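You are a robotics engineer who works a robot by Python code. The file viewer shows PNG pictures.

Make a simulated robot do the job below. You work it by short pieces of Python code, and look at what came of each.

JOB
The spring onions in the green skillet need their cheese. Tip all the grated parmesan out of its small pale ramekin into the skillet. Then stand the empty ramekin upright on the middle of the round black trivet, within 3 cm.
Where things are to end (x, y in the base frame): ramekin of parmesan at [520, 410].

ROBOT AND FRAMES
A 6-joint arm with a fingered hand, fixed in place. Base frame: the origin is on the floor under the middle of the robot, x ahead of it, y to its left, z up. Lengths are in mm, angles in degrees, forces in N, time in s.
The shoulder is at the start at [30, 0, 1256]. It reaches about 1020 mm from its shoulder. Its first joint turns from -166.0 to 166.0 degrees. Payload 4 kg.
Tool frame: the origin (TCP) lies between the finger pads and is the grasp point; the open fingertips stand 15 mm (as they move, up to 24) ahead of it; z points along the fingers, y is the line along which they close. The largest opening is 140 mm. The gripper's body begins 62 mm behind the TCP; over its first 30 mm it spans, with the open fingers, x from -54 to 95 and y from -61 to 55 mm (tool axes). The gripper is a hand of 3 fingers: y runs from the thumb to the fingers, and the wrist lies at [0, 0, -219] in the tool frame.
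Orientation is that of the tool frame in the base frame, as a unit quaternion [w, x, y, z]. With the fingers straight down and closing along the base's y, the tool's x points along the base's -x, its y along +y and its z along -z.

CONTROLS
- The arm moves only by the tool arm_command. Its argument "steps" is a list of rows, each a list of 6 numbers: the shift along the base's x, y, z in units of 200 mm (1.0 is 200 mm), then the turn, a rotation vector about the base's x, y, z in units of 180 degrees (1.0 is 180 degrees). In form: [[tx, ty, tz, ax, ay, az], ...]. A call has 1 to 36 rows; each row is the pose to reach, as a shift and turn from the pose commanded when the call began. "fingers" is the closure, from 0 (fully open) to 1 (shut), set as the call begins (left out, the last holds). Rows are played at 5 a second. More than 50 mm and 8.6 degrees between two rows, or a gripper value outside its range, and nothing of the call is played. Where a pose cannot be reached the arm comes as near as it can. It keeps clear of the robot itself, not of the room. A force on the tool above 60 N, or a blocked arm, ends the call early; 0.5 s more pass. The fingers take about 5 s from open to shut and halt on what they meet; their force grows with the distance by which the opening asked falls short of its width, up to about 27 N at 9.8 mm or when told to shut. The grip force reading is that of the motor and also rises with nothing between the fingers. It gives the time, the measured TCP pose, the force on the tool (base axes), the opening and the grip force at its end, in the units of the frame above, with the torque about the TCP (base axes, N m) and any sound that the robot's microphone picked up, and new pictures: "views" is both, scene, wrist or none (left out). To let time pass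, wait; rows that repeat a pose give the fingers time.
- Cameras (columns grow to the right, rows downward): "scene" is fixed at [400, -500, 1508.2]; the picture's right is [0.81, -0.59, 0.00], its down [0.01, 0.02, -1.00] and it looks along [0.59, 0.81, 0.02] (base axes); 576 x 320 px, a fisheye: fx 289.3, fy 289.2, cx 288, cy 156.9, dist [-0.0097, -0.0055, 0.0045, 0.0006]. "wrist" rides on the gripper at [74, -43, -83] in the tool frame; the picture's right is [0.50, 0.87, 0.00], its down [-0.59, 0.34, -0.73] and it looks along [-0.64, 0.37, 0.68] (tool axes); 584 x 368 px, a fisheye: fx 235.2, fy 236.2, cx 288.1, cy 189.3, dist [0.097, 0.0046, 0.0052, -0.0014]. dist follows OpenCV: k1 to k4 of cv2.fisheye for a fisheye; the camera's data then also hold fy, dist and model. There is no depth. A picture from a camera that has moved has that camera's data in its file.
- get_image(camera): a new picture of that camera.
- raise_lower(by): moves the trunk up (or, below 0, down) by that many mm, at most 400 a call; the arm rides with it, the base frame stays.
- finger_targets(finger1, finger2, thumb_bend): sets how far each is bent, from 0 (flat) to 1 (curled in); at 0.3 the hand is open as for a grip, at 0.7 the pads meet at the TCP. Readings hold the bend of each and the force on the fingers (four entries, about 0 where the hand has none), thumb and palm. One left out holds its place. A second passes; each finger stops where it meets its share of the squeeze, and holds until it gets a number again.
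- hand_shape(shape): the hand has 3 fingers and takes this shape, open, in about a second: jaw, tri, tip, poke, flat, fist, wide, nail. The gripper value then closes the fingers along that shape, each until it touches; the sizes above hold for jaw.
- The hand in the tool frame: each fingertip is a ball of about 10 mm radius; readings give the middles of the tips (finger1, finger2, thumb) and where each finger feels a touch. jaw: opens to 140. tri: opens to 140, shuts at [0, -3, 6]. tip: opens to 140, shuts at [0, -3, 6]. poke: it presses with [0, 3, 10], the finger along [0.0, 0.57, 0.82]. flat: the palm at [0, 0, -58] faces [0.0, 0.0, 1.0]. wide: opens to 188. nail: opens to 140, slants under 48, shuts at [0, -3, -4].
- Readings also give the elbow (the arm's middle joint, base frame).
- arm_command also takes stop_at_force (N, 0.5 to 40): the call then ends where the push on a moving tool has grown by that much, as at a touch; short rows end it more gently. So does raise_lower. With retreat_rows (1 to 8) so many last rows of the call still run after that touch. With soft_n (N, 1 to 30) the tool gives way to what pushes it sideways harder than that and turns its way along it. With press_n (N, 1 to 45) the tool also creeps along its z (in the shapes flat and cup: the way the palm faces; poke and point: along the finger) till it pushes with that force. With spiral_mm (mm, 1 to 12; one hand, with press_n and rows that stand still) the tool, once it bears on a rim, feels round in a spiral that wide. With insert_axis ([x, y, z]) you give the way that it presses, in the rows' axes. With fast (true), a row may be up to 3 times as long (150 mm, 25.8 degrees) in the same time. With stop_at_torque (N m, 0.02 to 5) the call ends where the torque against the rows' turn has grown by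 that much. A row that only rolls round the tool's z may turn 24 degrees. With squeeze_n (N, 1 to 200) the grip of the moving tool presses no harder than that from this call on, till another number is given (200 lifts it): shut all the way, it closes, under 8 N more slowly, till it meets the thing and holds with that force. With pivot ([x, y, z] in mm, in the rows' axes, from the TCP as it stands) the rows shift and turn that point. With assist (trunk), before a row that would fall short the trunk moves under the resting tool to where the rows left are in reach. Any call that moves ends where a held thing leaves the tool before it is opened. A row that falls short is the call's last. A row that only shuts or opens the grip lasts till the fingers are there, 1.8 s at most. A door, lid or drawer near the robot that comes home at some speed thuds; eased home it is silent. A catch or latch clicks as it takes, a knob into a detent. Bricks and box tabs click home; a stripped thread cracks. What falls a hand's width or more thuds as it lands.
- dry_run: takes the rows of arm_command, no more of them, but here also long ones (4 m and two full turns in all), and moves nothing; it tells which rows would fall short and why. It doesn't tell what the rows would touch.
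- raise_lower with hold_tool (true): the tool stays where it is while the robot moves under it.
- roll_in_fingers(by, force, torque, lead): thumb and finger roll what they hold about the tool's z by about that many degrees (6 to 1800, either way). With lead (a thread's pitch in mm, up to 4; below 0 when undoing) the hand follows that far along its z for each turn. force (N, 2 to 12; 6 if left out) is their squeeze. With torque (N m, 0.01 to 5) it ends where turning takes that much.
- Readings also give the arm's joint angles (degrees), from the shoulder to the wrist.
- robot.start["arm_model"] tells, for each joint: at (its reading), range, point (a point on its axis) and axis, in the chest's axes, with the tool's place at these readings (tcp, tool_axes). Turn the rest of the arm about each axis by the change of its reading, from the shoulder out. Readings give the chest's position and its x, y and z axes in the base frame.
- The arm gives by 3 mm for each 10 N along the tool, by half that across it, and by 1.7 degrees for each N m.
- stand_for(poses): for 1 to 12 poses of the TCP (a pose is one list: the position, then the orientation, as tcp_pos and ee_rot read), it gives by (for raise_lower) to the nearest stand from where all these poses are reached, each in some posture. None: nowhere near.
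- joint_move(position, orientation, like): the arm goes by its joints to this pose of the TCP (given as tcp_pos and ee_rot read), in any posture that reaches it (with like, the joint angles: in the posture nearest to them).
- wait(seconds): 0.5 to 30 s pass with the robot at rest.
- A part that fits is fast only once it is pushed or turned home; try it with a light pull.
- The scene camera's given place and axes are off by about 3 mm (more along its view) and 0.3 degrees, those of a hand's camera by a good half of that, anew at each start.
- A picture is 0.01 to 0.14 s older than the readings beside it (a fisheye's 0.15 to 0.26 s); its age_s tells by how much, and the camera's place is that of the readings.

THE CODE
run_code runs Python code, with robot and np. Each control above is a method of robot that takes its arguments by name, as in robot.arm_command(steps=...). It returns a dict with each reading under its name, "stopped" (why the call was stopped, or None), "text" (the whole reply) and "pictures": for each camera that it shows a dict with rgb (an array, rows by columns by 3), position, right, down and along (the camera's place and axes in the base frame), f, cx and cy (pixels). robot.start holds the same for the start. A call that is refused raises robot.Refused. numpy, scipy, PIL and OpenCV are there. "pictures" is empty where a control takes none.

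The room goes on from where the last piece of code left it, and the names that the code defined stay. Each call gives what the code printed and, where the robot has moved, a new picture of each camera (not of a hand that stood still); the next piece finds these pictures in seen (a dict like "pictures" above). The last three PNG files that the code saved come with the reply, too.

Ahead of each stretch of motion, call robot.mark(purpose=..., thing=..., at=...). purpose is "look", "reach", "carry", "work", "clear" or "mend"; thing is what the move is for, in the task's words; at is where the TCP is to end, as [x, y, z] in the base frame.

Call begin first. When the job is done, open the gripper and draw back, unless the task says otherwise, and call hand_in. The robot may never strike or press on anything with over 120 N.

Request:
begin()

```text
The code runs in /workdir/runs/start0.
time: 0.0
tcp_pos: [333.5, 115.5, 1308.9]
ee_rot: [0.001, 0.0, 1.0, 0.0]
force: [0.1, 0.0, 0.1]
torque: [-0.01, -0.04, 0.02]
finger_gap: 139.8
finger_force: 0.0
shape: jaw
bend: [0.3, 0.3, 0.3]
finger forces: [0.0, 0.0, 0.0, 0.1, 0.0, 0.0]
fingertips: [[70.0, 40.7, 6.3], [-70.0, 40.0, 7.0], [-0.6, -79.8, 5.7]]
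joint angles: [-20.9, -16.4, 0.0, 103.4, 0.0, 90.0, -69.1]
elbow: [-65.9, -38.2, 1605.8]
trunk travel left (down, up): [-255.0, 335.0]
chest position: [-0.8, -0.2, 1256.5]
chest axes: [[1.0, 0.0004, -0.0001], [-0.0004, 1.0, -0.0001], [0.0001, 0.0001, 1.0]]
at 0 s; pictures: scene, wrist
```

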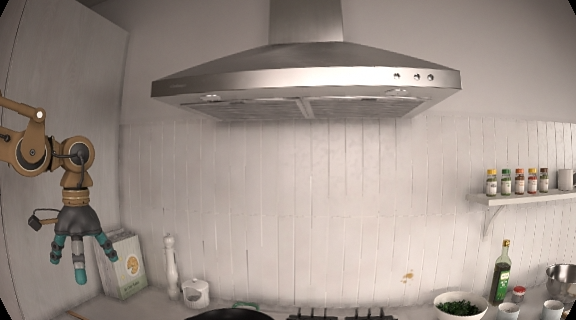

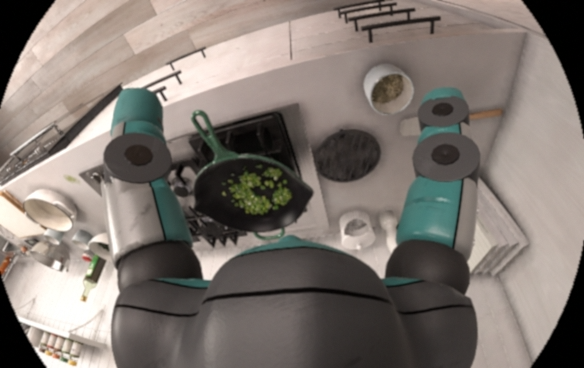

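```python
import numpy as np, cv2
from PIL import Image
s=robot.start
print(s.keys())
for k,v in s.items():
    if k not in('pictures','text'): print(k,v)
for c,p in s['pictures'].items():
    print(c,{k:v for k,v in p.items() if k!='rgb'})
    im=Image.fromarray(p['rgb']); im.resize((im.width*3,im.height*3),Image.LANCZOS).save(c+'0.png')
```

```text
dict_keys(['stopped', 'text', 'time', 'tcp_pos', 'ee_rot', 'force', 'torque', 'finger_gap', 'finger_force', 'shape', 'bend', 'finger forces', 'fingertips', 'joint angles', 'elbow', 'trunk travel left (down, up)', 'chest position', 'chest axes', 'pictures', 'arm_model'])
stopped None
time 0.0
tcp_pos [333.5, 115.5, 1308.9]
ee_rot [0.001, 0.0, 1.0, 0.0]
force [0.1, 0.0, 0.1]
torque [-0.01, -0.04, 0.02]
finger_gap 139.8
finger_force 0.0
shape jaw
bend [0.3, 0.3, 0.3]
finger forces [0.0, 0.0, 0.0, 0.1, 0.0, 0.0]
fingertips [[70.0, 40.7, 6.3], [-70.0, 40.0, 7.0], [-0.6, -79.8, 5.7]]
joint angles [-20.9, -16.4, 0.0, 103.4, 0.0, 90.0, -69.1]
elbow [-65.9, -38.2, 1605.8]
trunk travel left (down, up) [-255.0, 335.0]
chest position [-0.8, -0.2, 1256.5]
chest axes [[1.0, 0.0004, -0.0001], [-0.0004, 1.0, -0.0001], [0.0001, 0.0001, 1.0]]
arm_model {'at': [-20.88, -16.37, 0.0, 103.38, -0.01, 90.0, -69.14], 'range': [[-164.0, 164.0], [-52.0, 84.0], [0.0, 0.0], [28.0, 167.0], [-164.0, 164.0], [-115.0, 115.0], [-172.0, 172.0]], 'point': [[29.9, -0.1, -165.4], [29.9, -0.1, 0.2], [1.1, -11.1, 105.0], [-66.0, -36.7, 349.5], [239.4, 79.8, 271.8], [332.9, 115.5, 271.8], [332.9, 115.5, 206.8]], 'axis': [[0.0001, 0.0001, -1.0], [0.0, 0.0, 0.0], [0.0, 0.0, 0.0], [0.0, 0.0, 0.0], [0.9343, 0.3565, 0.0001], [-0.3565, 0.9343, -0.0001], [0.0002, 0.0, -1.0]], 'slides': [False, False, False, False, False, False, False], 'tcp': [332.9, 115.5, 52.7], 'tool_axes':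 [[-1.0, -0.0004, -0.0002], [-0.0004, 1.0, 0.0], [0.0002, 0.0, -1.0]]}
scene {'position': array([ 400. , -500. , 1508.2]), 'right': array([ 0.8061, -0.5918,  0.    ]), 'down': array([ 0.0119,  0.0162, -0.9998]), 'along': array([0.5917, 0.8059, 0.0201]), 'f': 289.3, 'cx': 288.0, 'cy': 156.9, 'fy': 289.2, 'dist': array([-0.0097, -0.0055,  0.0045,  0.0006]), 'model': 'fisheye', 'age_s': 0.188}
wrist {'position': array([ 258.8,   72.2, 1390.9]), 'right': array([-0.5019,  0.8649, -0.0023]), 'down': array([0.5864, 0.3423, 0.7342]), 'along': array([ 0.6358,  0.3671, -0.6789]), 'f': 235.2, 'cx': 288.1, 'cy': 189.3, 'fy': 236.2, 'dist': array([ 0.097 ,  0.0046,  0.0052, -0.0014]), 'model': 'fisheye', 'age_s': 0.231}
at 0 s; pictures: scene0.png, wrist0.png
```

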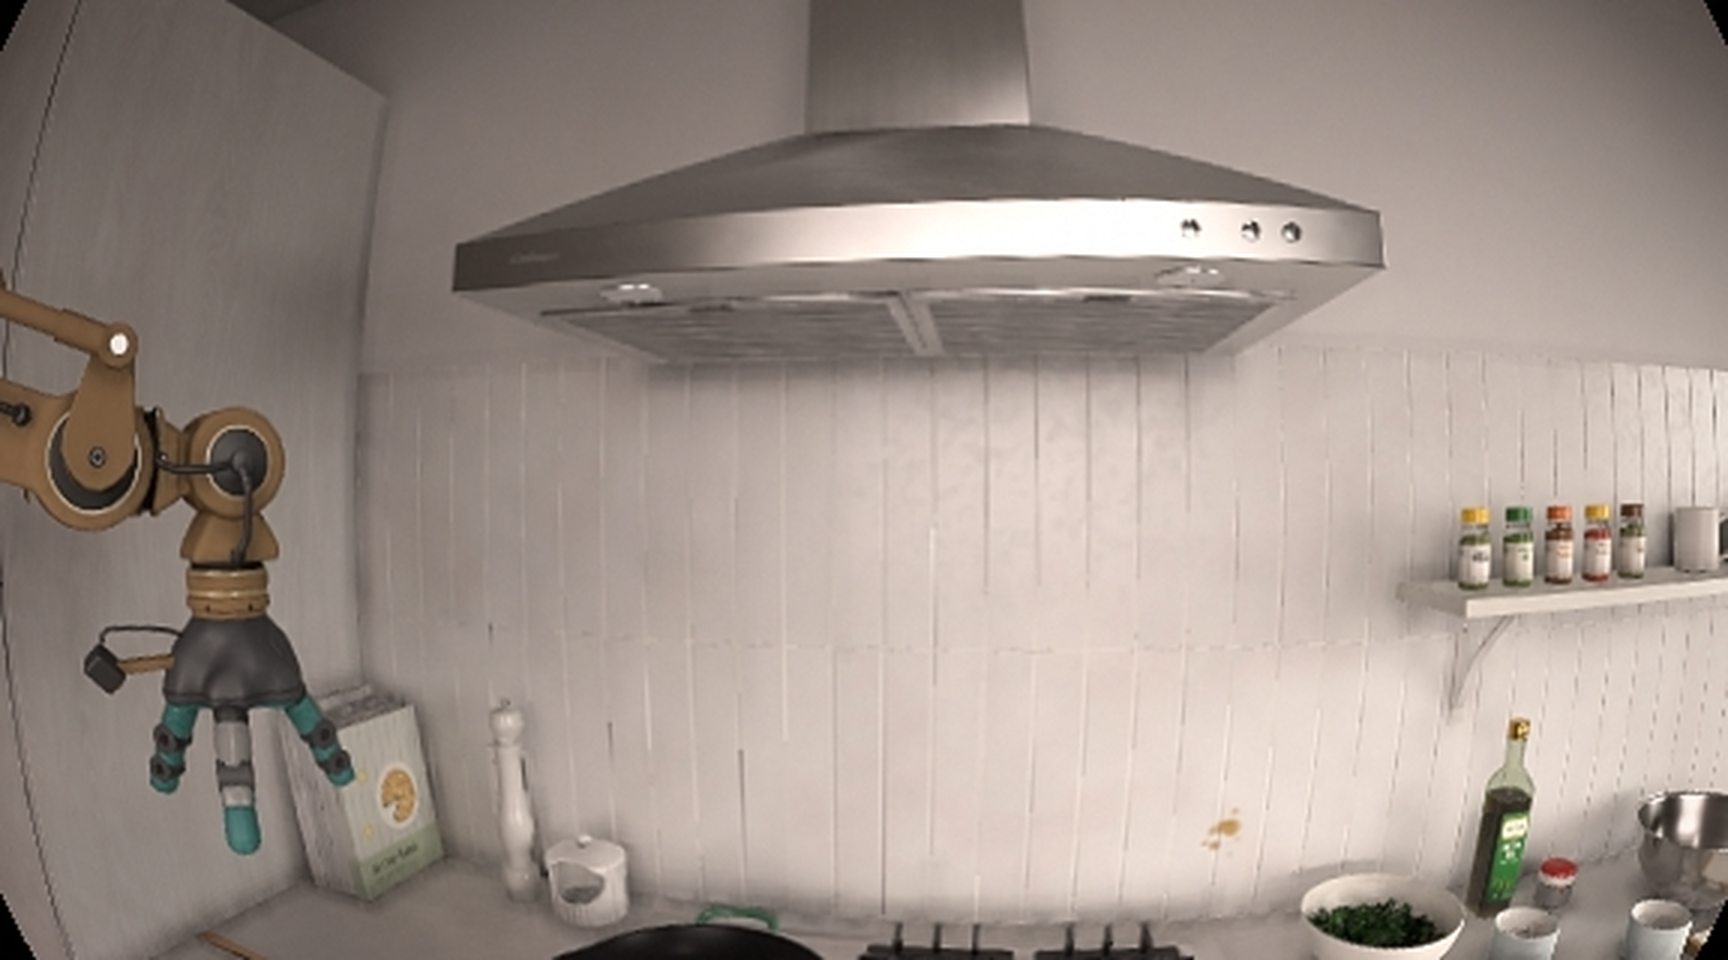

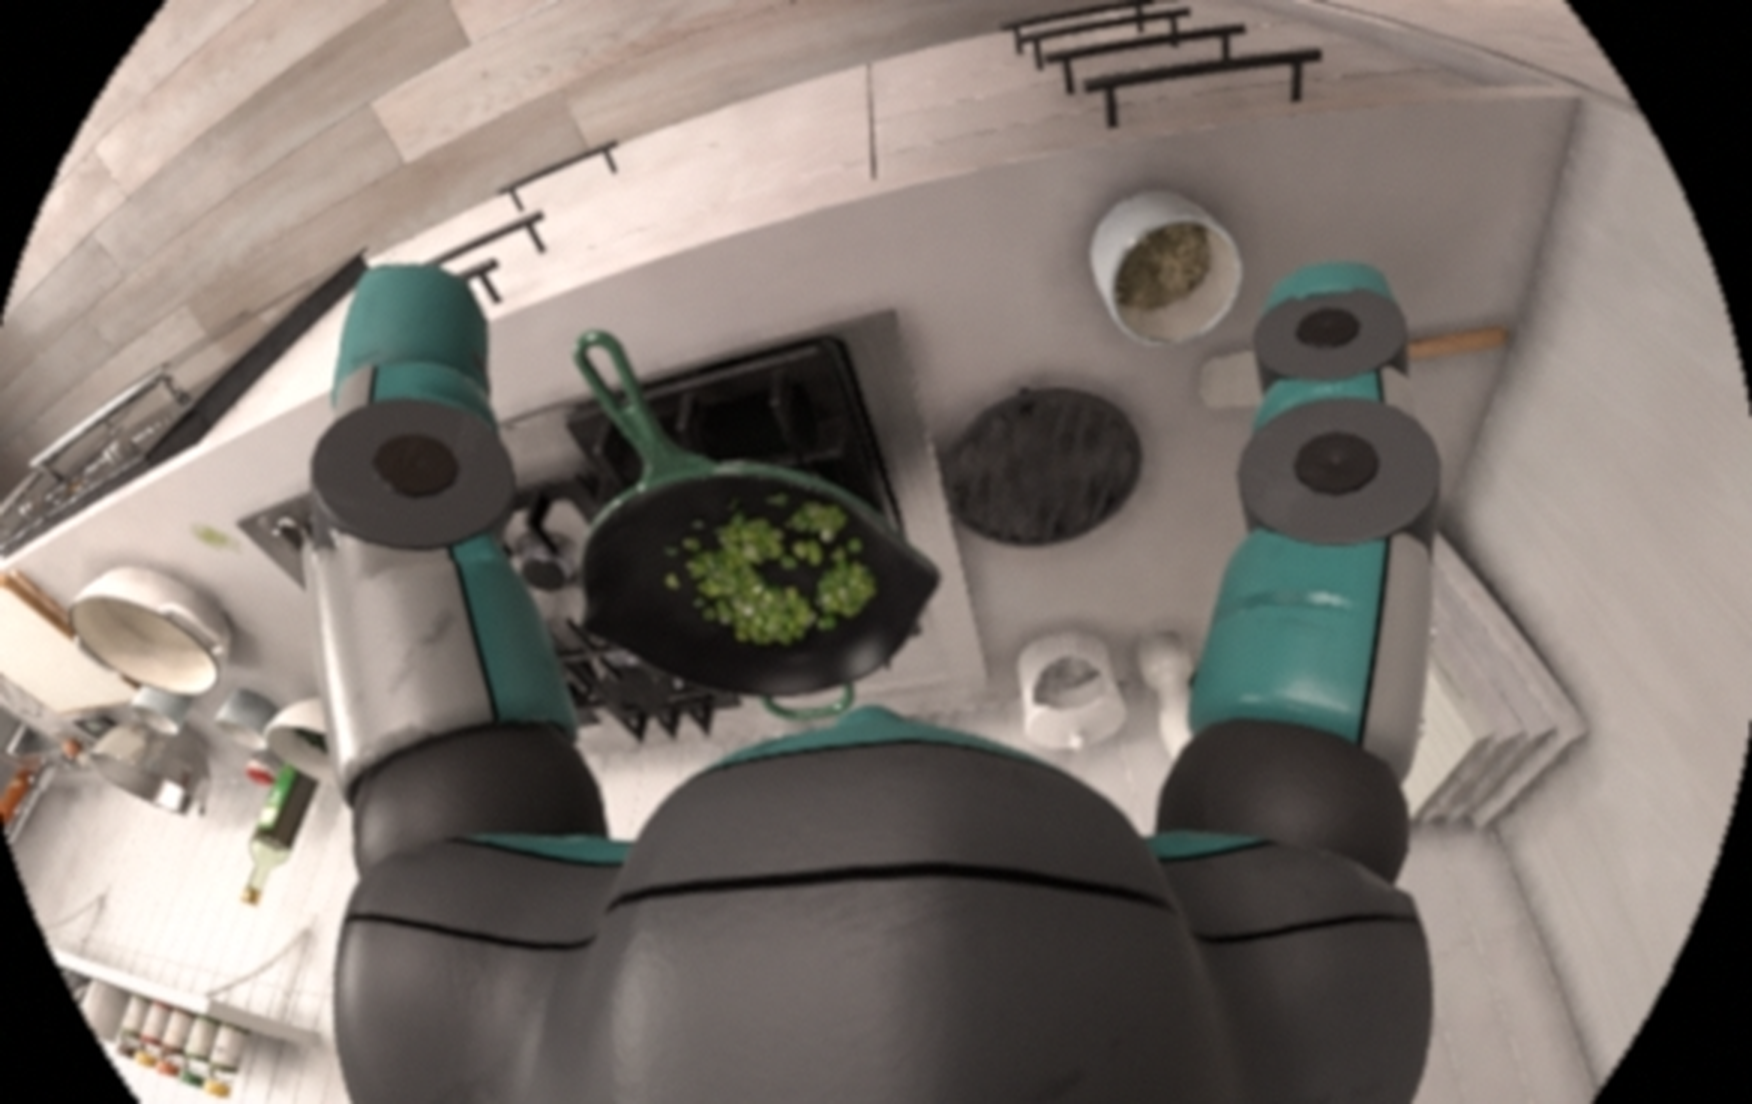

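```python
from scipy.spatial.transform import Rotation as R
def ray(p,u,v):
    K=np.array([[p['f'],0,p['cx']],[0,p['fy'],p['cy']],[0,0,1.]])
    x=(u-p['cx'])/p['f']; y=(v-p['cy'])/p['fy']
    td=np.hypot(x,y); k=p['dist']; t=td
    for i in range(20):
        f=t*(1+k[0]*t**2+k[1]*t**4+k[2]*t**6+k[3]*t**8)-td
        df=1+3*k[0]*t**2+5*k[1]*t**4+7*k[2]*t**6+9*k[3]*t**8
        t-=f/df
    d=np.array([np.sin(t)*x/max(td,1e-9),np.sin(t)*y/max(td,1e-9),np.cos(t)])
    return d[0]*p['right']+d[1]*p['down']+d[2]*p['along']
def proj(p,X):
    X=np.asarray(X,float); D=X-p['position']
    x=D@p['right'];y=D@p['down'];z=D@p['along']
    r=np.hypot(x,y);t=np.arctan2(r,z);k=p['dist']
    td=t*(1+k[0]*t**2+k[1]*t**4+k[2]*t**6+k[3]*t**8)
    return np.stack([p['cx']+p['f']*td*x/np.maximum(r,1e-9),p['cy']+p['fy']*td*y/np.maximum(r,1e-9)],-1)
def onz(p,u,v,z):
    d=ray(p,u,v);return p['position']+d*(z-p['position'][2])/d[2]
def tri(obs):
    A=np.zeros((3,3));b=np.zeros(3)
    for p,u,v in obs:
        d=ray(p,u,v);M=np.eye(3)-np.outer(d,d);A+=M;b+=M@p['position']
    X=np.linalg.solve(A,b)
    return X,[np.round(proj(p,X)-[u,v],1) for p,u,v in obs]
W0=s['pictures']['wrist'];S0=s['pictures']['scene']
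for z in (850,880,900,920,950,1000):
    print(z,onz(W0,1042/3,465/3,z), onz(W0,1175/3,280/3,z+60))
print('salt knob',tri([(W0,1076/3,741/3),(S0,586/3,840/3)]))
print('helper handle',tri([(W0,808/3,715/3),(S0,738/3,911/3)]))
print('spatula end',tri([(W0,1506/3,336/3),(S0,203/3,936/3)]))
print('bottle top',tri([(W0,249/3,900/3),(S0,1520/3,720/3)]))
def topview(p,z,x0,x1,y0,y1,sc=1.0):
    xs=np.arange(x1,x0,-1/sc);ys=np.arange(y1,y0,-1/sc)
    Y,X=np.meshgrid(ys,xs)
    uv=proj(p,np.stack([X,Y,np.full_like(X,z)],-1)).astype(np.float32)
    im=cv2.remap(p['rgb'],uv[...,0],uv[...,1],cv2.INTER_CUBIC)
    for x in range(int(np.ceil(x0/100)*100),int(x1),100):
        r=int((x1-x)*sc);cv2.line(im,(0,r),(im.shape[1],r),(255,255,0),1);cv2.putText(im,f'x{x}',(2,r-2),0,0.5,(255,0,0),1)
    for y in range(int(np.ceil(y0/100)*100),int(y1),100):
        c=int((y1-y)*sc);cv2.line(im,(c,0),(c,im.shape[0]),(255,255,0),1);cv2.putText(im,f'y{y}',(c+2,12),0,0.5,(255,0,0),1)
    return im
Image.fromarray(topview(W0,915,0,1000,-300,900)).save('top.png')
```

```text
850 [546.94381562 441.80183557 850.        ] [322.75042695 373.99553028 910.        ]
880 [530.96246145 421.30256571 880.        ] [318.76100544 355.16861011 940.        ]
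900 [520.30822534 407.63638581 900.        ] [316.10139109 342.61733    960.        ]
920 [509.65398923 393.9702059  920.        ] [313.44177674 330.06604989 980.        ]
950 [493.67263506 373.47093604 950.        ] [ 309.45235522  311.23912972 1010.        ]
1000 [ 467.03704479  339.30548627 1000.        ] [ 302.80331936  279.86092944 1060.        ]
salt knob (array([ 741.8610028 ,  627.77899554, 1010.54504855]), [array([-0.1, -0.2]), array([-0. , -0.2])])
helper handle (array([ 831.05203599,  336.09639271, 1012.64437957]), [array([-0.1, -0.8]), array([ 0.1, -0.7])])
spatula end (array([157.62758588, 695.99885253, 888.91469183]), [array([ 0.1, -0.6]), array([ 0.2, -0.2])])
bottle top (array([1669.24596713, -294.78187857, 1184.67085196]), [array([ 0. , -0.2]), array([ 0. , -0.2])])
at 0 s; pictures: top.png
```

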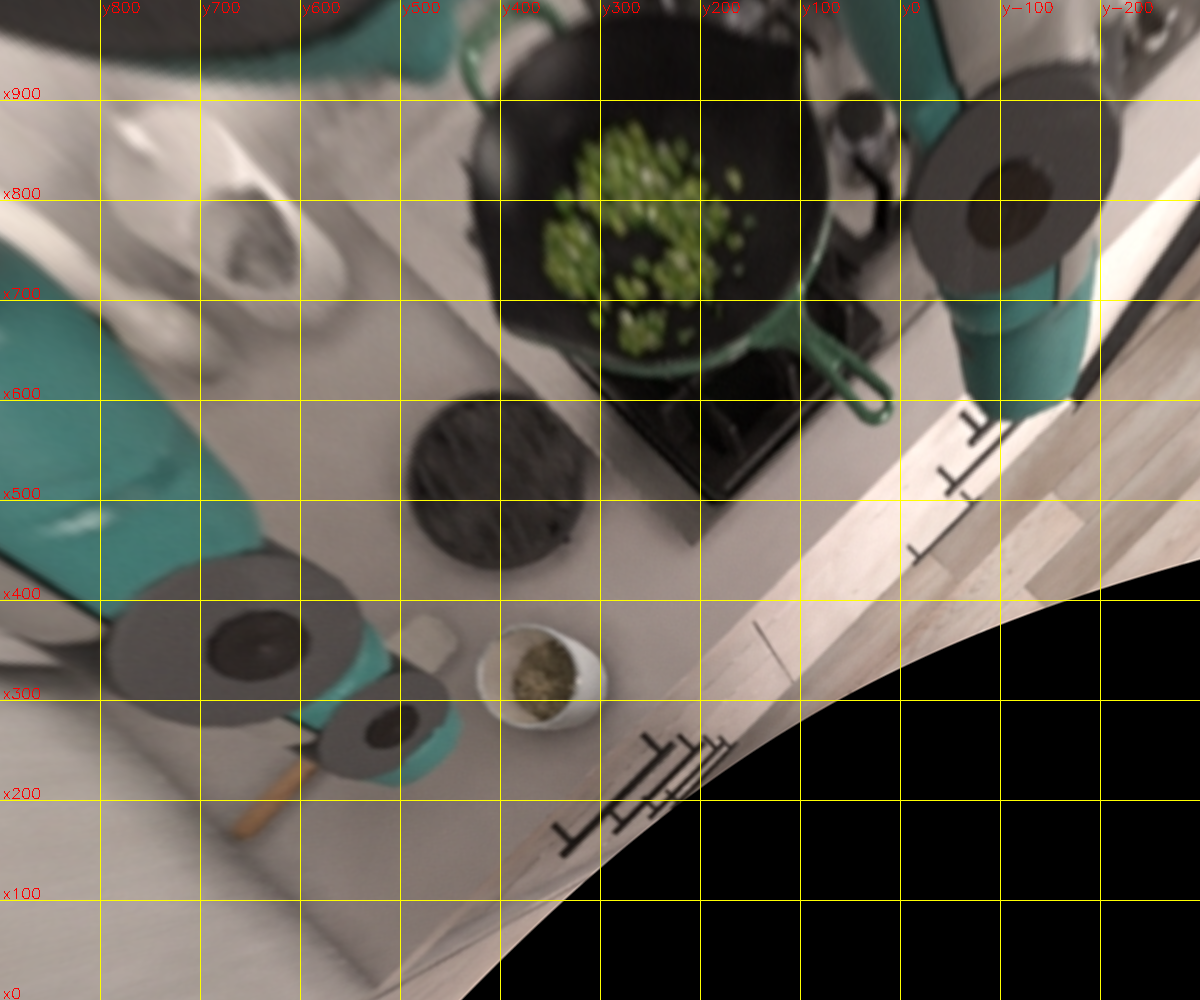

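```python
def avgimg(cam,n=6):
    ps=[robot.get_image(camera=cam)['pictures'][cam] for i in range(n)]
    p=dict(ps[-1]);p['rgb']=np.mean([q['rgb'].astype(float) for q in ps],0).round().astype(np.uint8);return p
def crop(p,u0,v0,u1,v1,sc,name=None,pts=None,gamma=1.0):
    im=cv2.resize(p['rgb'][v0:v1,u0:u1],None,fx=sc,fy=sc,interpolation=cv2.INTER_CUBIC)
    im=(255*(im/255.)**gamma).astype(np.uint8)
    if pts is not None:
        for P,col in pts:
            for q in proj(p,P).reshape(-1,2):
                cv2.circle(im,(int((q[0]-u0+.5)*sc),int((q[1]-v0+.5)*sc)),1,col,-1)
    if name: Image.fromarray(im).save(name)
    return im
W0=avgimg('wrist',4);S0=avgimg('scene',2)
crop(W0,350,50,430,130,12,'a.png')
crop(W0,180,100,390,250,6,'b.png',gamma=0.7)
crop(S0,40,220,340,320,5,'c.png',gamma=0.8)
```

```text
at 0 s; pictures: a.png, b.png, c.png
```

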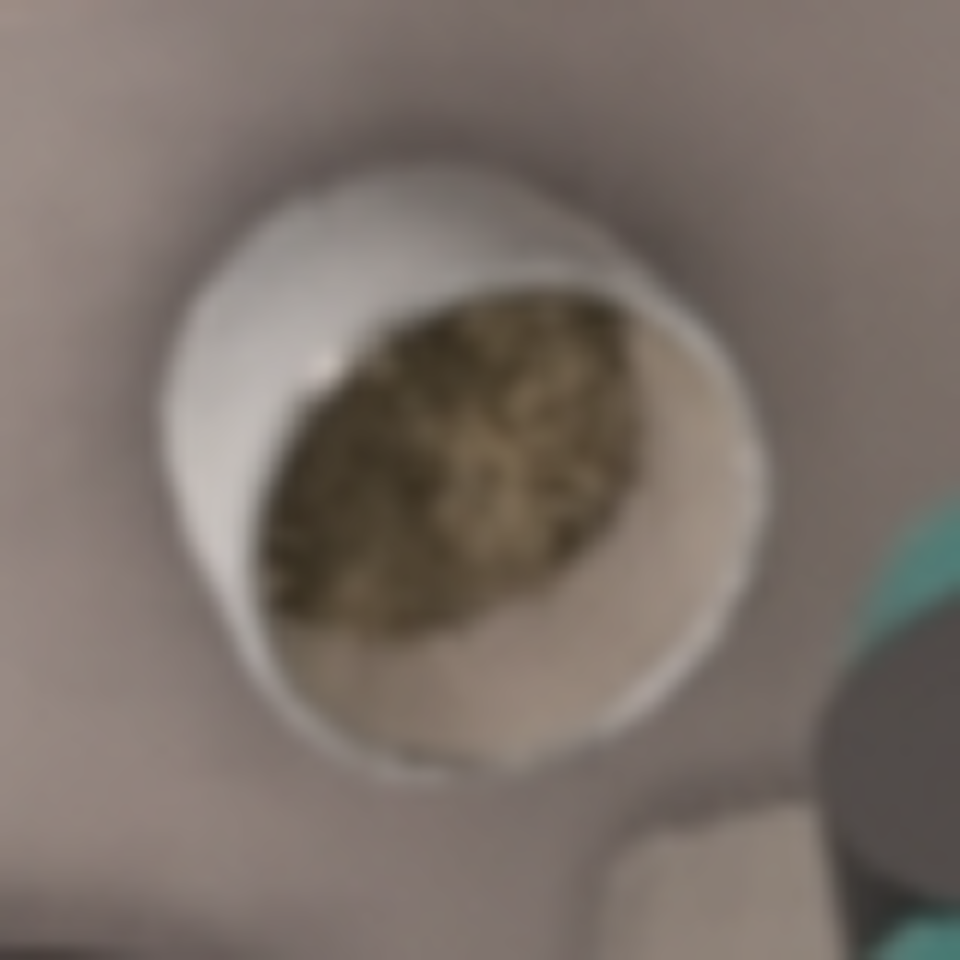

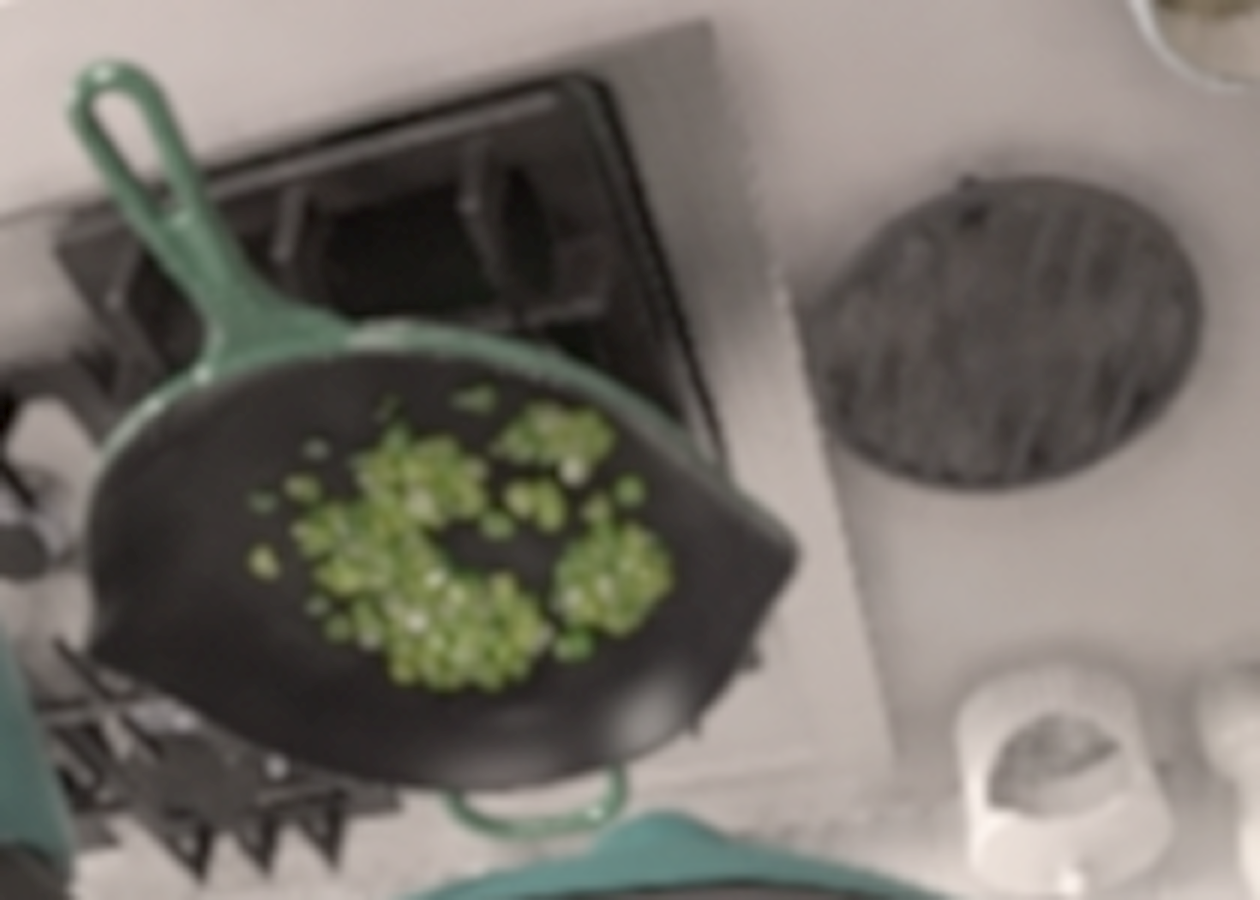

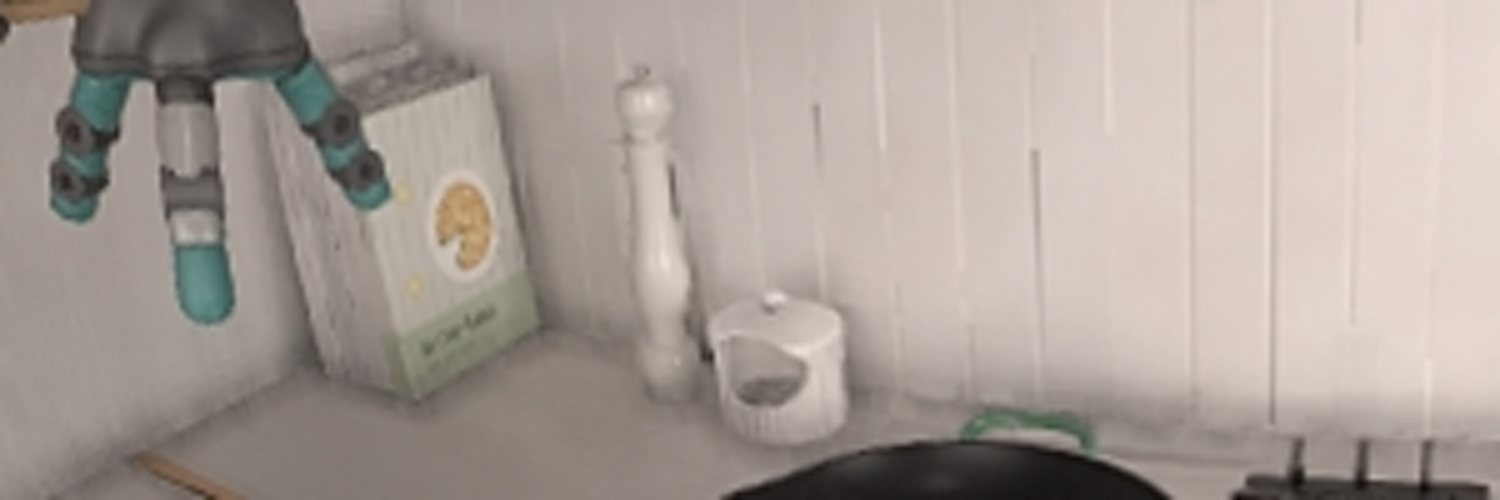

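```python
from scipy.optimize import least_squares
def px(pts,u0,v0,sc): return [(u0+a/sc-.5,v0+b/sc-.5) for a,b in pts]
def circfit(p,pts,z):
    P=np.array([onz(p,u,v,z)[:2] for u,v in pts])
    r=least_squares(lambda q:np.linalg.norm(P-q[:2],axis=1)-q[2],[*P.mean(0),40]);return r.x.round(1),np.abs(r.fun).max().round(1)
rim0=px([(540,262),(640,285),(720,345),(770,480),(745,590),(660,705),(540,770),(420,785),(300,735),(240,630),(235,540),(280,410),(380,315)],350,50,12)
base0=px([(200,290),(300,200),(430,162),(530,185),(162,420)],350,50,12)
for z in (940,950,960,970,980): print('rim',z,circfit(W0,rim0,z))
for z in (885,890,900,910): print('base',z,circfit(W0,base0,z))
sk0=px([(100,460),(150,400),(300,355),(400,345),(500,360),(600,400),(740,660),(690,720),(600,770),(500,790),(400,785),(300,755),(200,710),(88,540)],180,100,6)
sks=px([(725,495),(800,465),(900,445),(1000,440),(1100,458),(1170,495)],40,220,5)
def res(q):
    o=[]
    for p,pts in((W0,sk0),(S0,sks)):
        for u,v in pts:o.append(np.linalg.norm(onz(p,u,v,q[3])[:2]-q[:2])-q[2])
    return o
r=least_squares(res,[700,220,140,1000]);print('skillet',r.x,np.round(r.fun,1))
print('handle end',onz(W0,*px([(105,65)],180,100,6)[0],1030))
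print('spout',onz(W0,*px([(800,550)],180,100,6)[0],r.x[3]))
tr0=px([(1050,175),(1150,205),(1203,310),(1170,400),(1090,465),(980,493),(880,470),(830,420),(870,240),(940,195)],180,100,6)
for z in (890,895,900,905): print('trivet',z,circfit(W0,tr0,z))
print('mill top',onz(S0,*px([(670,400)],40,220,5)[0],890))
for nm,a in dict(cornerfront=(1578,97),wallpt=(1480,450),edge1=(900,185),edge2=(520,310),hobc=(896,310),hobb=(985,690),spat1=(1200,360),spat2=(1205,405)).items(): print(nm,onz(W0,a[0]/3,a[1]/3,890).round())
print('hood',[ (z,onz(S0,455/3,290/3,z).round(),onz(S0,1385/3,265/3,z).round(),onz(S0,665/3,362/3,z).round()) for z in (1650,1680,1700)])
print('back corner',onz(S0,(40+545/5),220+325/5,890), onz(S0,(40+900/5),220+400/5,890))
```

```text
rim 940 (array([320.7, 356.4,  49.6]), np.float64(0.7))
rim 950 (array([319.3, 350.1,  48.5]), np.float64(0.7))
rim 960 (array([318. , 343.8,  47.4]), np.float64(0.6))
rim 970 (array([316.6, 337.5,  46.3]), np.float64(0.6))
rim 980 (array([315.2, 331.2,  45.2]), np.float64(0.6))
base 885 (array([319.7, 353.7,  46.6]), np.float64(0.5))
base 890 (array([319.1, 351. ,  46.2]), np.float64(0.5))
base 900 (array([317.9, 345.4,  45.2]), np.float64(0.4))
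base 910 (array([316.7, 339.8,  44.3]), np.float64(0.4))
skillet [ 703.87508324  215.76229303  143.93476409 1007.49771187] [ 2.5  3.7 -2.9 -1.2 -1.6 -3.1 -1.9 -2.  -0.2  0.4 -1.9 -7.8 -3.8 -1.3
 11.5 -0.8 -5.6  1.   6.   8.8]
handle end [ 502.32309485   29.15123434 1030.        ]
spout [ 593.34823926  334.7031572  1007.49771187]
trivet 890 (array([532.3, 420.9,  93.6]), np.float64(1.8))
trivet 895 (array([529.5, 417.4,  92.7]), np.float64(1.8))
trivet 900 (array([526.8, 413.9,  91.7]), np.float64(1.8))
trivet 905 (array([524.1, 410.4,  90.8]), np.float64(1.8))
mill top [652.67124928 713.15138252 890.        ]
cornerfront [ -0. 548. 890.]
wallpt [245. 810. 890.]
edge1 [380. 170. 890.]
edge2 [605. -48. 890.]
hobc [464. 218. 890.]
hobb [851. 597. 890.]
spat1 [364. 458. 890.]
spat2 [393. 497. 890.]
hood [(1650, array([ 497.,  130., 1650.]), array([ 950., -317., 1650.]), array([ 783.,  401., 1650.])), (1680, array([ 517.,  263., 1680.]), array([1066., -279., 1680.]), array([ 864.,  592., 1680.])), (1700, array([ 531.,  352., 1700.]), array([1143., -253., 1700.]), array([ 918.,  719., 1700.]))]
back corner [573.68643072 915.21292328 890.        ] [848.07645472 625.29535235 890.        ]
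at 0 s; pictures: none, as the robot has not moved
```

```python
tcp0=np.array(s['tcp_pos']);Rt0=R.from_quat(np.roll(s['ee_rot'],-1))
def circ(c,r,n=60,Rm=None):
    t=np.linspace(0,2*np.pi,n,endpoint=False);P=np.stack([r*np.cos(t),r*np.sin(t),0*t],1)
    if Rm is not None:P=Rm.apply(P)
    return P+np.array(c)
pts=[(tcp0+Rt0.apply([[0,0,z] for z in range(-260,21,20)]),(255,0,0))]
for z,rr in((-62,55),(-109,45),(-135,33),(-160,35)):pts.append((circ(tcp0+Rt0.apply([0,0,z]),rr),(0,255,0)))
pts.append((tcp0+Rt0.apply(np.array(s['fingertips'])),(255,255,0)))
crop(S0,0,90,140,300,6,'a.png',pts)
print('f1 knuckle1',Rt0.inv().apply(tri([(W0,1336/3,463/3),(S0,*px([(75,132)],40,220,5)[0])])[0]-tcp0))
print('f1 knuckle2',Rt0.inv().apply(tri([(W0,1328/3,327/3),(S0,*px([(68,182)],40,220,5)[0])])[0]-tcp0))
Rdown=R.from_quat([0,1,0,0])
def ik(pos,Rt,zs=1256.5):
    w=np.array(pos)+Rt.apply([0,0,-219])-[29.1,-.3,zs]
    az=np.arctan2(w[1],w[0]);r=np.hypot(w[0],w[1]);D=np.hypot(r,w[2]);L1,L2=364,434
    el=np.arctan2(w[2],r);a1=np.arccos((L1**2+D**2-L2**2)/(2*L1*D));a2=np.arccos((L2**2+D**2-L1**2)/(2*L2*D))
    j2=90-np.degrees(el+a1);pitch=np.degrees(a2-el)-10.31
    F=R.from_euler('ZY',[np.degrees(az),pitch],degrees=True)
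    # reference: start pose has j4=0,j5=90,j6=-69.14
    F0=R.from_euler('ZY',[20.88,0],degrees=True);C=(F0*R.from_euler('XYX',[0,90,-69.14],degrees=True)).inv()*Rdown
    e=(F.inv()*Rt*C.inv()).as_euler('XYX',degrees=True)
    return np.round([-np.degrees(az),j2,pitch+87-j2,*e],0)
print(ik(tcp0,Rt0))
def Rtool(yaw,tilt):
    # tool y (lip side) at azimuth 90+yaw; tilt>0 tips the lip side down
    Z=R.from_euler('z',yaw,degrees=True)
    return Z*R.from_euler('x',-tilt,degrees=True)*Rdown
for yaw in(45,60):
  print('yaw',yaw,'grasp',ik([318,345,945],Rtool(yaw,-15)),'place',ik([520,410,955],Rtool(yaw,-15)))
  for t in(-15,15,45,75,95,110,125,140):
    print(t,Rtool(yaw,t).apply([0,0,1]).round(2),ik([725,200,1080+max(t-60,0)*1.4],Rtool(yaw,t)))
```

```text
f1 knuckle1 [ 63.28187155  26.14728561 -23.73241455]
f1 knuckle2 [72.17831399 32.43659663  0.48510593]
[-21. -16. 103.  -0.  90. -69.]
yaw 45 grasp [ -43.   40.   97.   22.   43. -109.] place [ -35.   59.   57.   16.   64. -108.]
-15 [-0.18  0.18 -0.97] [ -12.   66.   25.   13.   94. -123.]
15 [ 0.18 -0.18 -0.97] [ -20.   55.   45.  -14.   71. -111.]
45 [ 0.5  -0.5  -0.71] [-28.  55.  54. -50.  63. -85.]
75 [ 0.68 -0.68 -0.26] [-33.  60.  56. -83.  72. -63.]
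95 [ 0.7  -0.7   0.09] [ -33.   66.   54. -101.   83.  -56.]
110 [ 0.66 -0.66  0.34] [ -32.   70.   51. -114.   91.  -54.]
125 [ 0.58 -0.58  0.57] [ -30.   75.   47. -127.   99.  -53.]
140 [ 0.45 -0.45  0.77] [ -27.   79.   42. -141.  105.  -55.]
yaw 60 grasp [ -43.   41.   94.   20.   47. -121.] place [ -35.   61.   53.   15.   70. -121.]
-15 [-0.22  0.13 -0.97] [ -13.   69.   20.   10.   99. -136.]
15 [ 0.22 -0.13 -0.97] [ -19.   53.   48.  -12.   66. -126.]
45 [ 0.61 -0.35 -0.71] [-26.  50.  63. -52.  48. -93.]
75 [ 0.84 -0.48 -0.26] [-31.  54.  68. -94.  58. -57.]
95 [ 0.86 -0.5   0.09] [ -31.   59.   67. -113.   72.  -46.]
110 [ 0.81 -0.47  0.34] [ -30.   64.   64. -125.   83.  -41.]
125 [ 0.71 -0.41  0.57] [ -28.   70.   58. -136.   93.  -40.]
140 [ 0.56 -0.32  0.77] [ -25.   75.   51. -147.  101.  -41.]
at 0 s; pictures: a.png
```

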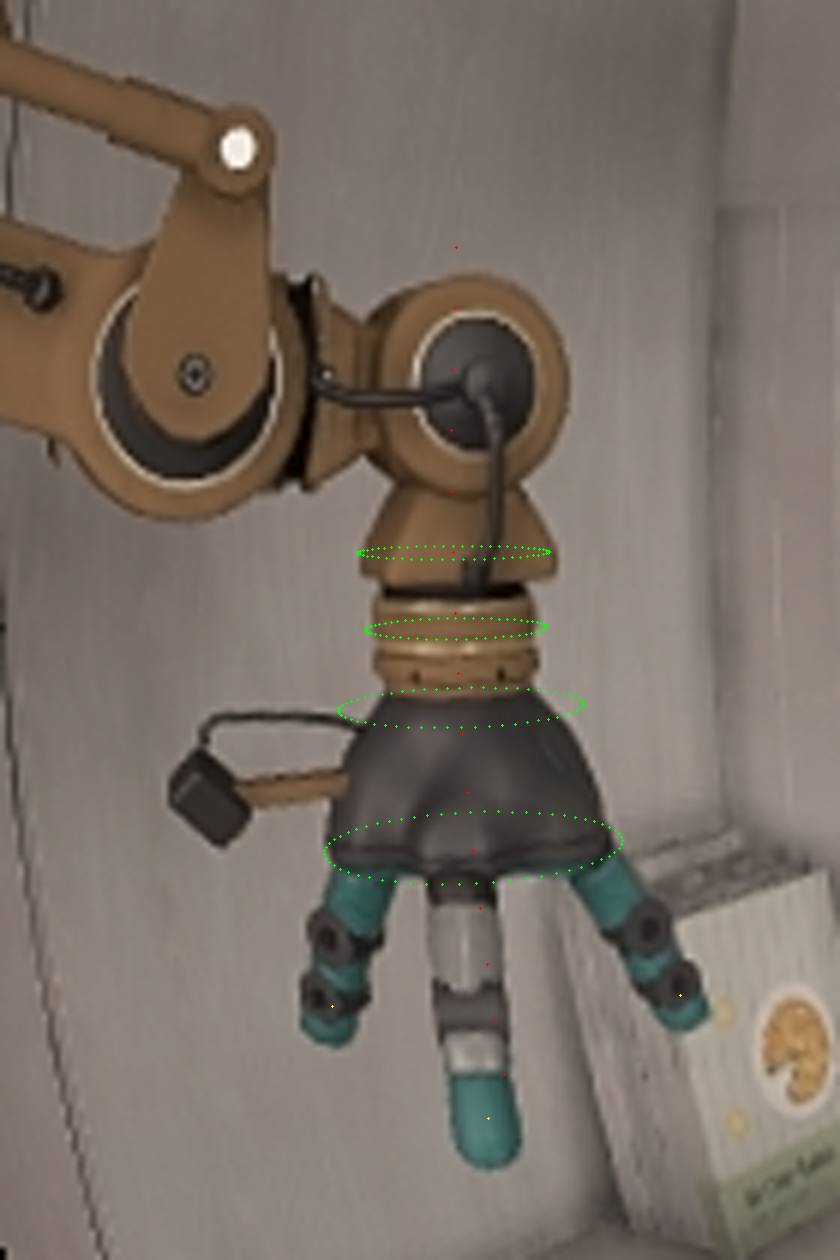

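```python
def pose(r): return np.array(r['tcp_pos'],float),R.from_quat(np.roll(r['ee_rot'],-1))
cmd=[tcp0.copy(),Rdown]
def rows(path,frm=None):
    p0,R0=frm or cmd
    return [[*((np.array(p)-p0)/200),*((Rm*R0.inv()).as_rotvec()/np.pi)] for p,Rm in path]
def show(r):
    print({k:r[k] for k in('stopped','time','tcp_pos','ee_rot','force','torque','finger_gap','finger_force','bend','finger forces','fingertips','joint angles','chest position') if k in r})
    print([l for l in r['text'].split('\n') if l.split(':')[0] not in('time','tcp_pos','ee_rot','force','torque','finger_gap','finger_force','bend','finger forces','fingertips','joint angles','chest position','chest axes','elbow','shape','trunk travel left (down, up)')])
def go(path,**k):
    global last
    r=robot.arm_command(steps=[[float(x) for x in q] for q in rows(path)],**k);last=r
    if r['stopped']: cmd[0],cmd[1]=pose(r)
    else: cmd[0],cmd[1]=np.array(path[-1][0],float),path[-1][1]
    show(r);return r
def ease(t): return t*t*(3-2*t)
def bez(P,t):
    P=[np.array(p,float) for p in P]
    while len(P)>1:P=[a*(1-t)+b*t for a,b in zip(P,P[1:])]
    return P[0]
YAW=62
pl=[([318,345,1040],Rtool(YAW,0)),([318,345,950],Rtool(YAW,0)),([330,340,1080],Rtool(YAW,0)),([600,260,1110],Rtool(YAW,10)),([740,200,1110],Rtool(YAW,45)),([725,205,1110],Rtool(YAW,90)),([700,215,1150],Rtool(YAW,120)),([660,235,1200],Rtool(YAW,140)),([700,215,1150],Rtool(YAW,80)),([520,410,1080],Rtool(YAW,0)),([520,410,960],Rtool(YAW,0))]
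print(robot.dry_run(steps=[[float(x) for x in q] for q in rows(pl)])['text'])
```

```text
every row is in reach
fingertips at the last pose, as now bent (base frame): [[451.0, 367.0, 953.0], [517.0, 491.0, 953.0], [590.0, 373.0, 953.0]]
at 0 s; pictures: scene, wrist
```

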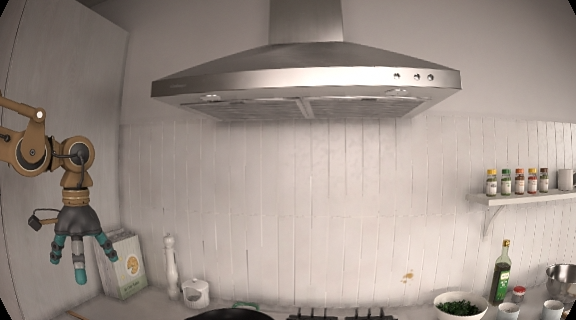

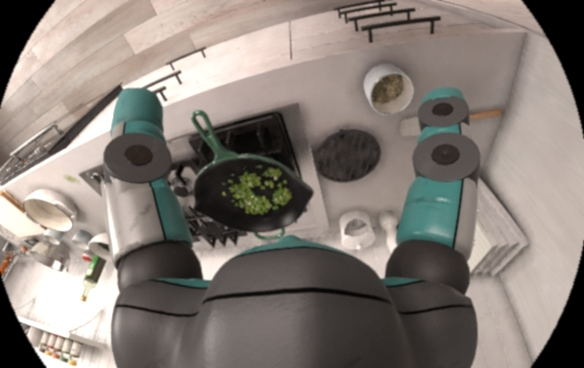

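```python
robot.mark(purpose="reach",thing="ramekin of parmesan",at=[318,345,950])
n=14
P=[tcp0,[326,250,1240],[318,345,1160],[318,345,1035]]
path=[(bez(P,ease((i+1)/n)),Rtool(YAW*ease((i+1)/n),0)) for i in range(n)]
d=np.linalg.norm(np.diff([tcp0]+[p for p,_ in path],axis=0),axis=1);print(d.round())
r=go(path)
W1=avgimg('wrist',3)
crop(W1,0,0,584,368,3,'a.png',[(circ([318,343.8,960],47.4),(255,0,0)),(circ([318,345,900],45.2),(0,255,0))])
```

```text
[ 7. 18. 27. 34. 38. 40. 39. 38. 35. 32. 28. 22. 15.  5.]
{'stopped': None, 'time': 2.3, 'tcp_pos': [319.3, 312.2, 1148.0], 'ee_rot': [0.0, -0.348, 0.938, -0.002], 'force': [-0.1, -1.3, 0.9], 'torque': [-0.03, -0.02, -0.03], 'finger_gap': 139.8, 'finger_force': 0.0, 'bend': [0.3, 0.3, 0.3], 'finger forces': [0.1, 0.0, 0.0, 0.1, 0.0, 0.0], 'fingertips': [[70.0, 40.7, 6.3], [-70.0, 40.0, 7.0], [-0.6, -79.8, 5.7]], 'joint angles': [-47.3, 14.6, 0.0, 135.7, -0.2, 90.1, -83.5], 'chest position': [-1.0, -0.6, 1256.5]}
["out of reach, approached as far as the arm can: row 9 (row 9: the arm would meet the robot's body; short by 17.0 mm and 3.0 degrees)", "joints allow a turn about the tool's z of: [250.0, -80.0]"]
at 2 s; pictures: scene, wrist, a.png
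```

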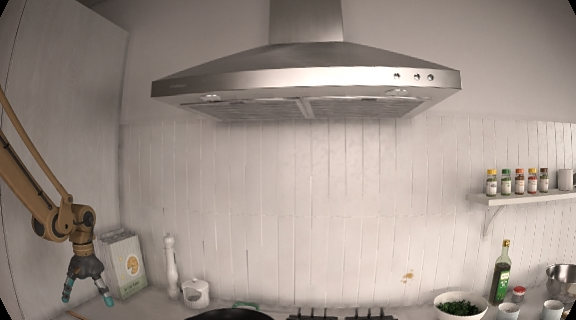

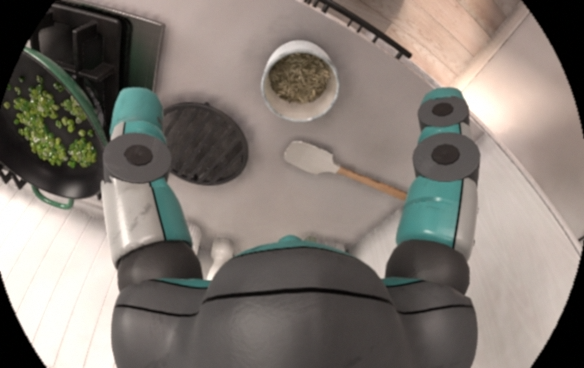

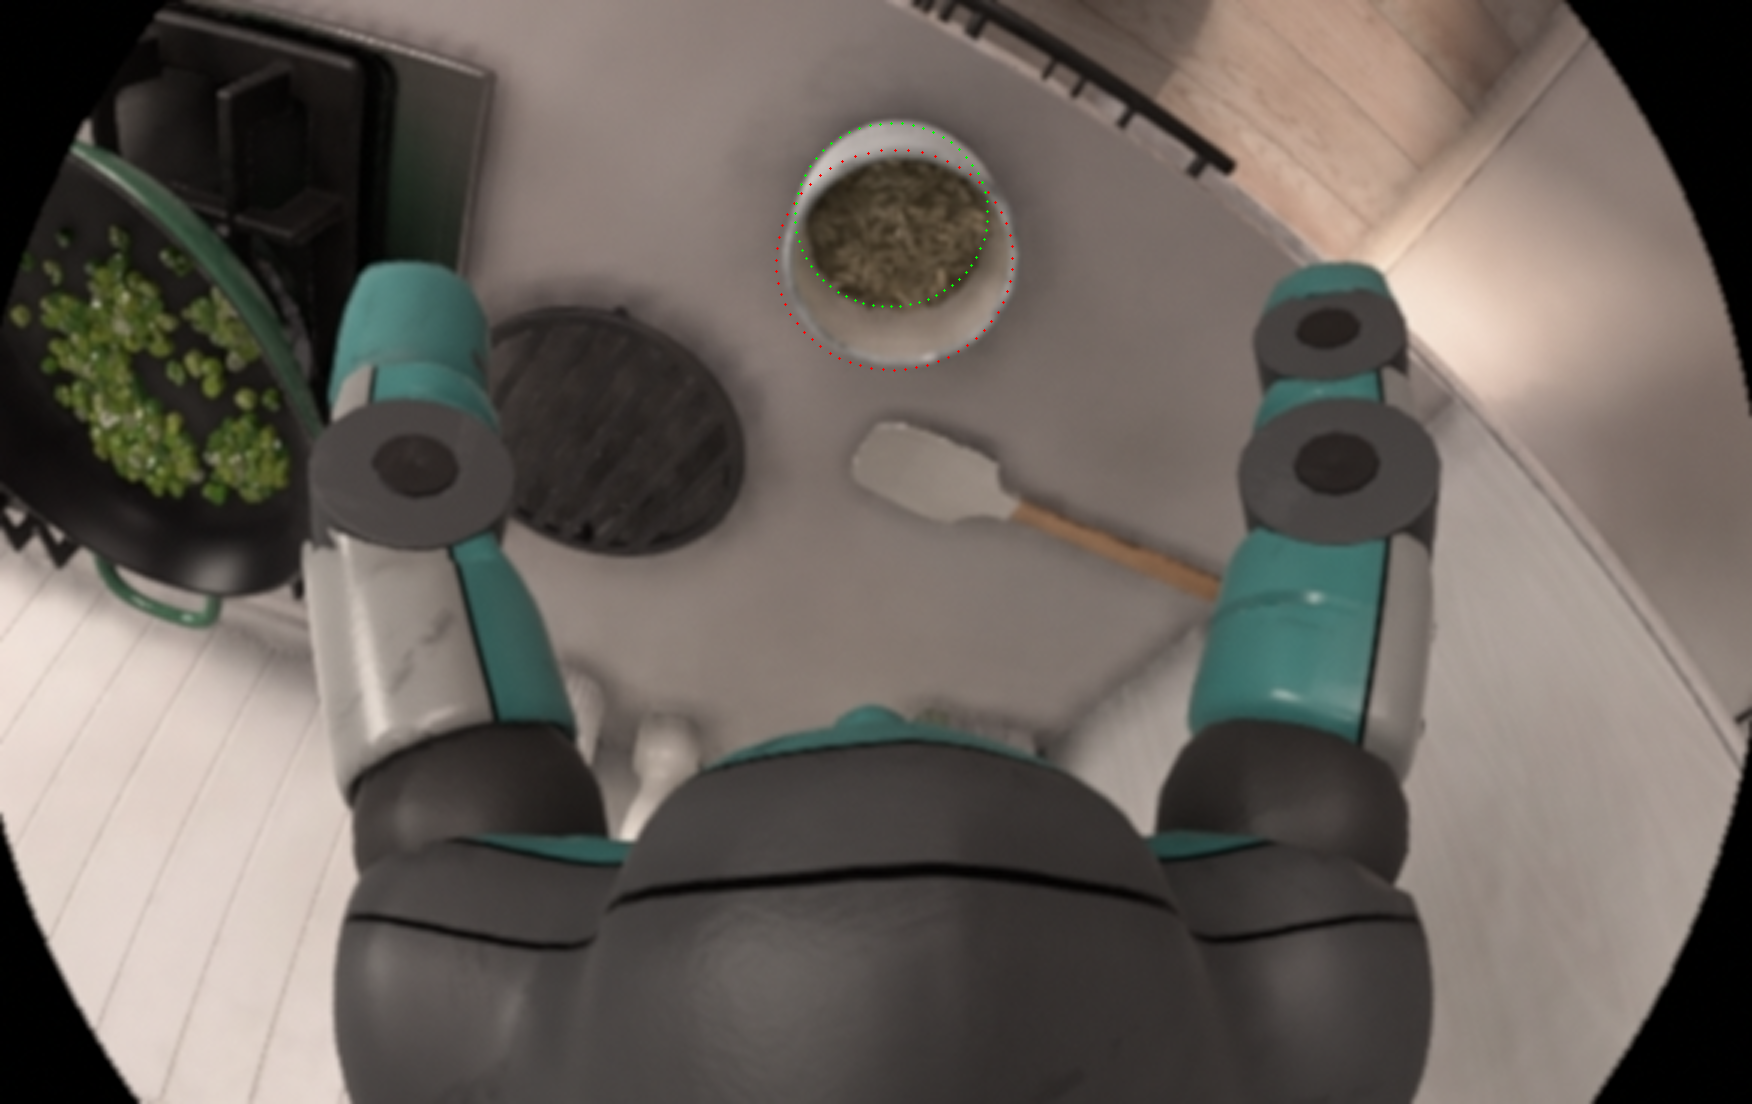

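```python
cmd[0],cmd[1]=pose(r)
def go(path,check=True,**k):
    global last
    st=[[float(x) for x in q] for q in rows(path)]
    if check:
        t=robot.dry_run(steps=st)['text']
        if 'every row is in reach' not in t: print('NOT MOVED:',t);return None
    r=robot.arm_command(steps=st,**k);last=r
    if r['stopped'] or 'out of reach' in r['text']: cmd[0],cmd[1]=pose(r)
    else: cmd[0],cmd[1]=np.array(path[-1][0],float),path[-1][1]
    show(r);return r
def dry(path): return robot.dry_run(steps=[[float(x) for x in q] for q in rows(path)])['text']
y0=(cmd[1]*Rdown.inv()).as_euler('ZYX',degrees=True);print(y0)
n=12
for P in ([cmd[0],[318,345,1110],[318,345,1060],[318,345,950]],[cmd[0],[322,350,1140],[322,352,1080],[318,345,950]]):
    path=[(bez(P,(i+1)/n),Rtool(y0[0]+(YAW-y0[0])*min(1,(i+1)/6),0)) for i in range(n)]
    print(dry(path))
crop(W1,250,30,350,130,10,'a.png')
crop(W1,0,30,260,220,5,'b.png',[(circ([704,216,1007.5],144,120),(255,0,0)),(circ([524,410,905],91),(0,255,0))],gamma=0.7)
```

```text
[40.70977303  0.0796799  -0.21477001]
would fall short: row 1, 2, 3, 4, 5, 6, 7, 8, 9, 10, 11, 12 (row 1: the arm would meet the robot's body; short by 12.0 mm and 4.0 degrees; another posture of the arm reaches the last pose; with assist the robot looks for a place from which the rows are in reach)
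fingertips at the last pose, as now bent (base frame): [[251.0, 303.0, 944.0], [316.0, 427.0, 944.0], [389.0, 309.0, 943.0]]
would fall short: row 1, 2, 3, 4, 5, 6, 7, 8, 9, 10, 11, 12 (row 1: the arm would meet the robot's body; short by 9.0 mm and 4.0 degrees; another posture of the arm reaches the last pose; with assist the robot looks for a place from which the rows are in reach)
fingertips at the last pose, as now bent (base frame): [[251.0, 303.0, 944.0], [316.0, 427.0, 944.0], [389.0, 309.0, 943.0]]
at 2 s; pictures: scene, wrist, a.png, b.png
```

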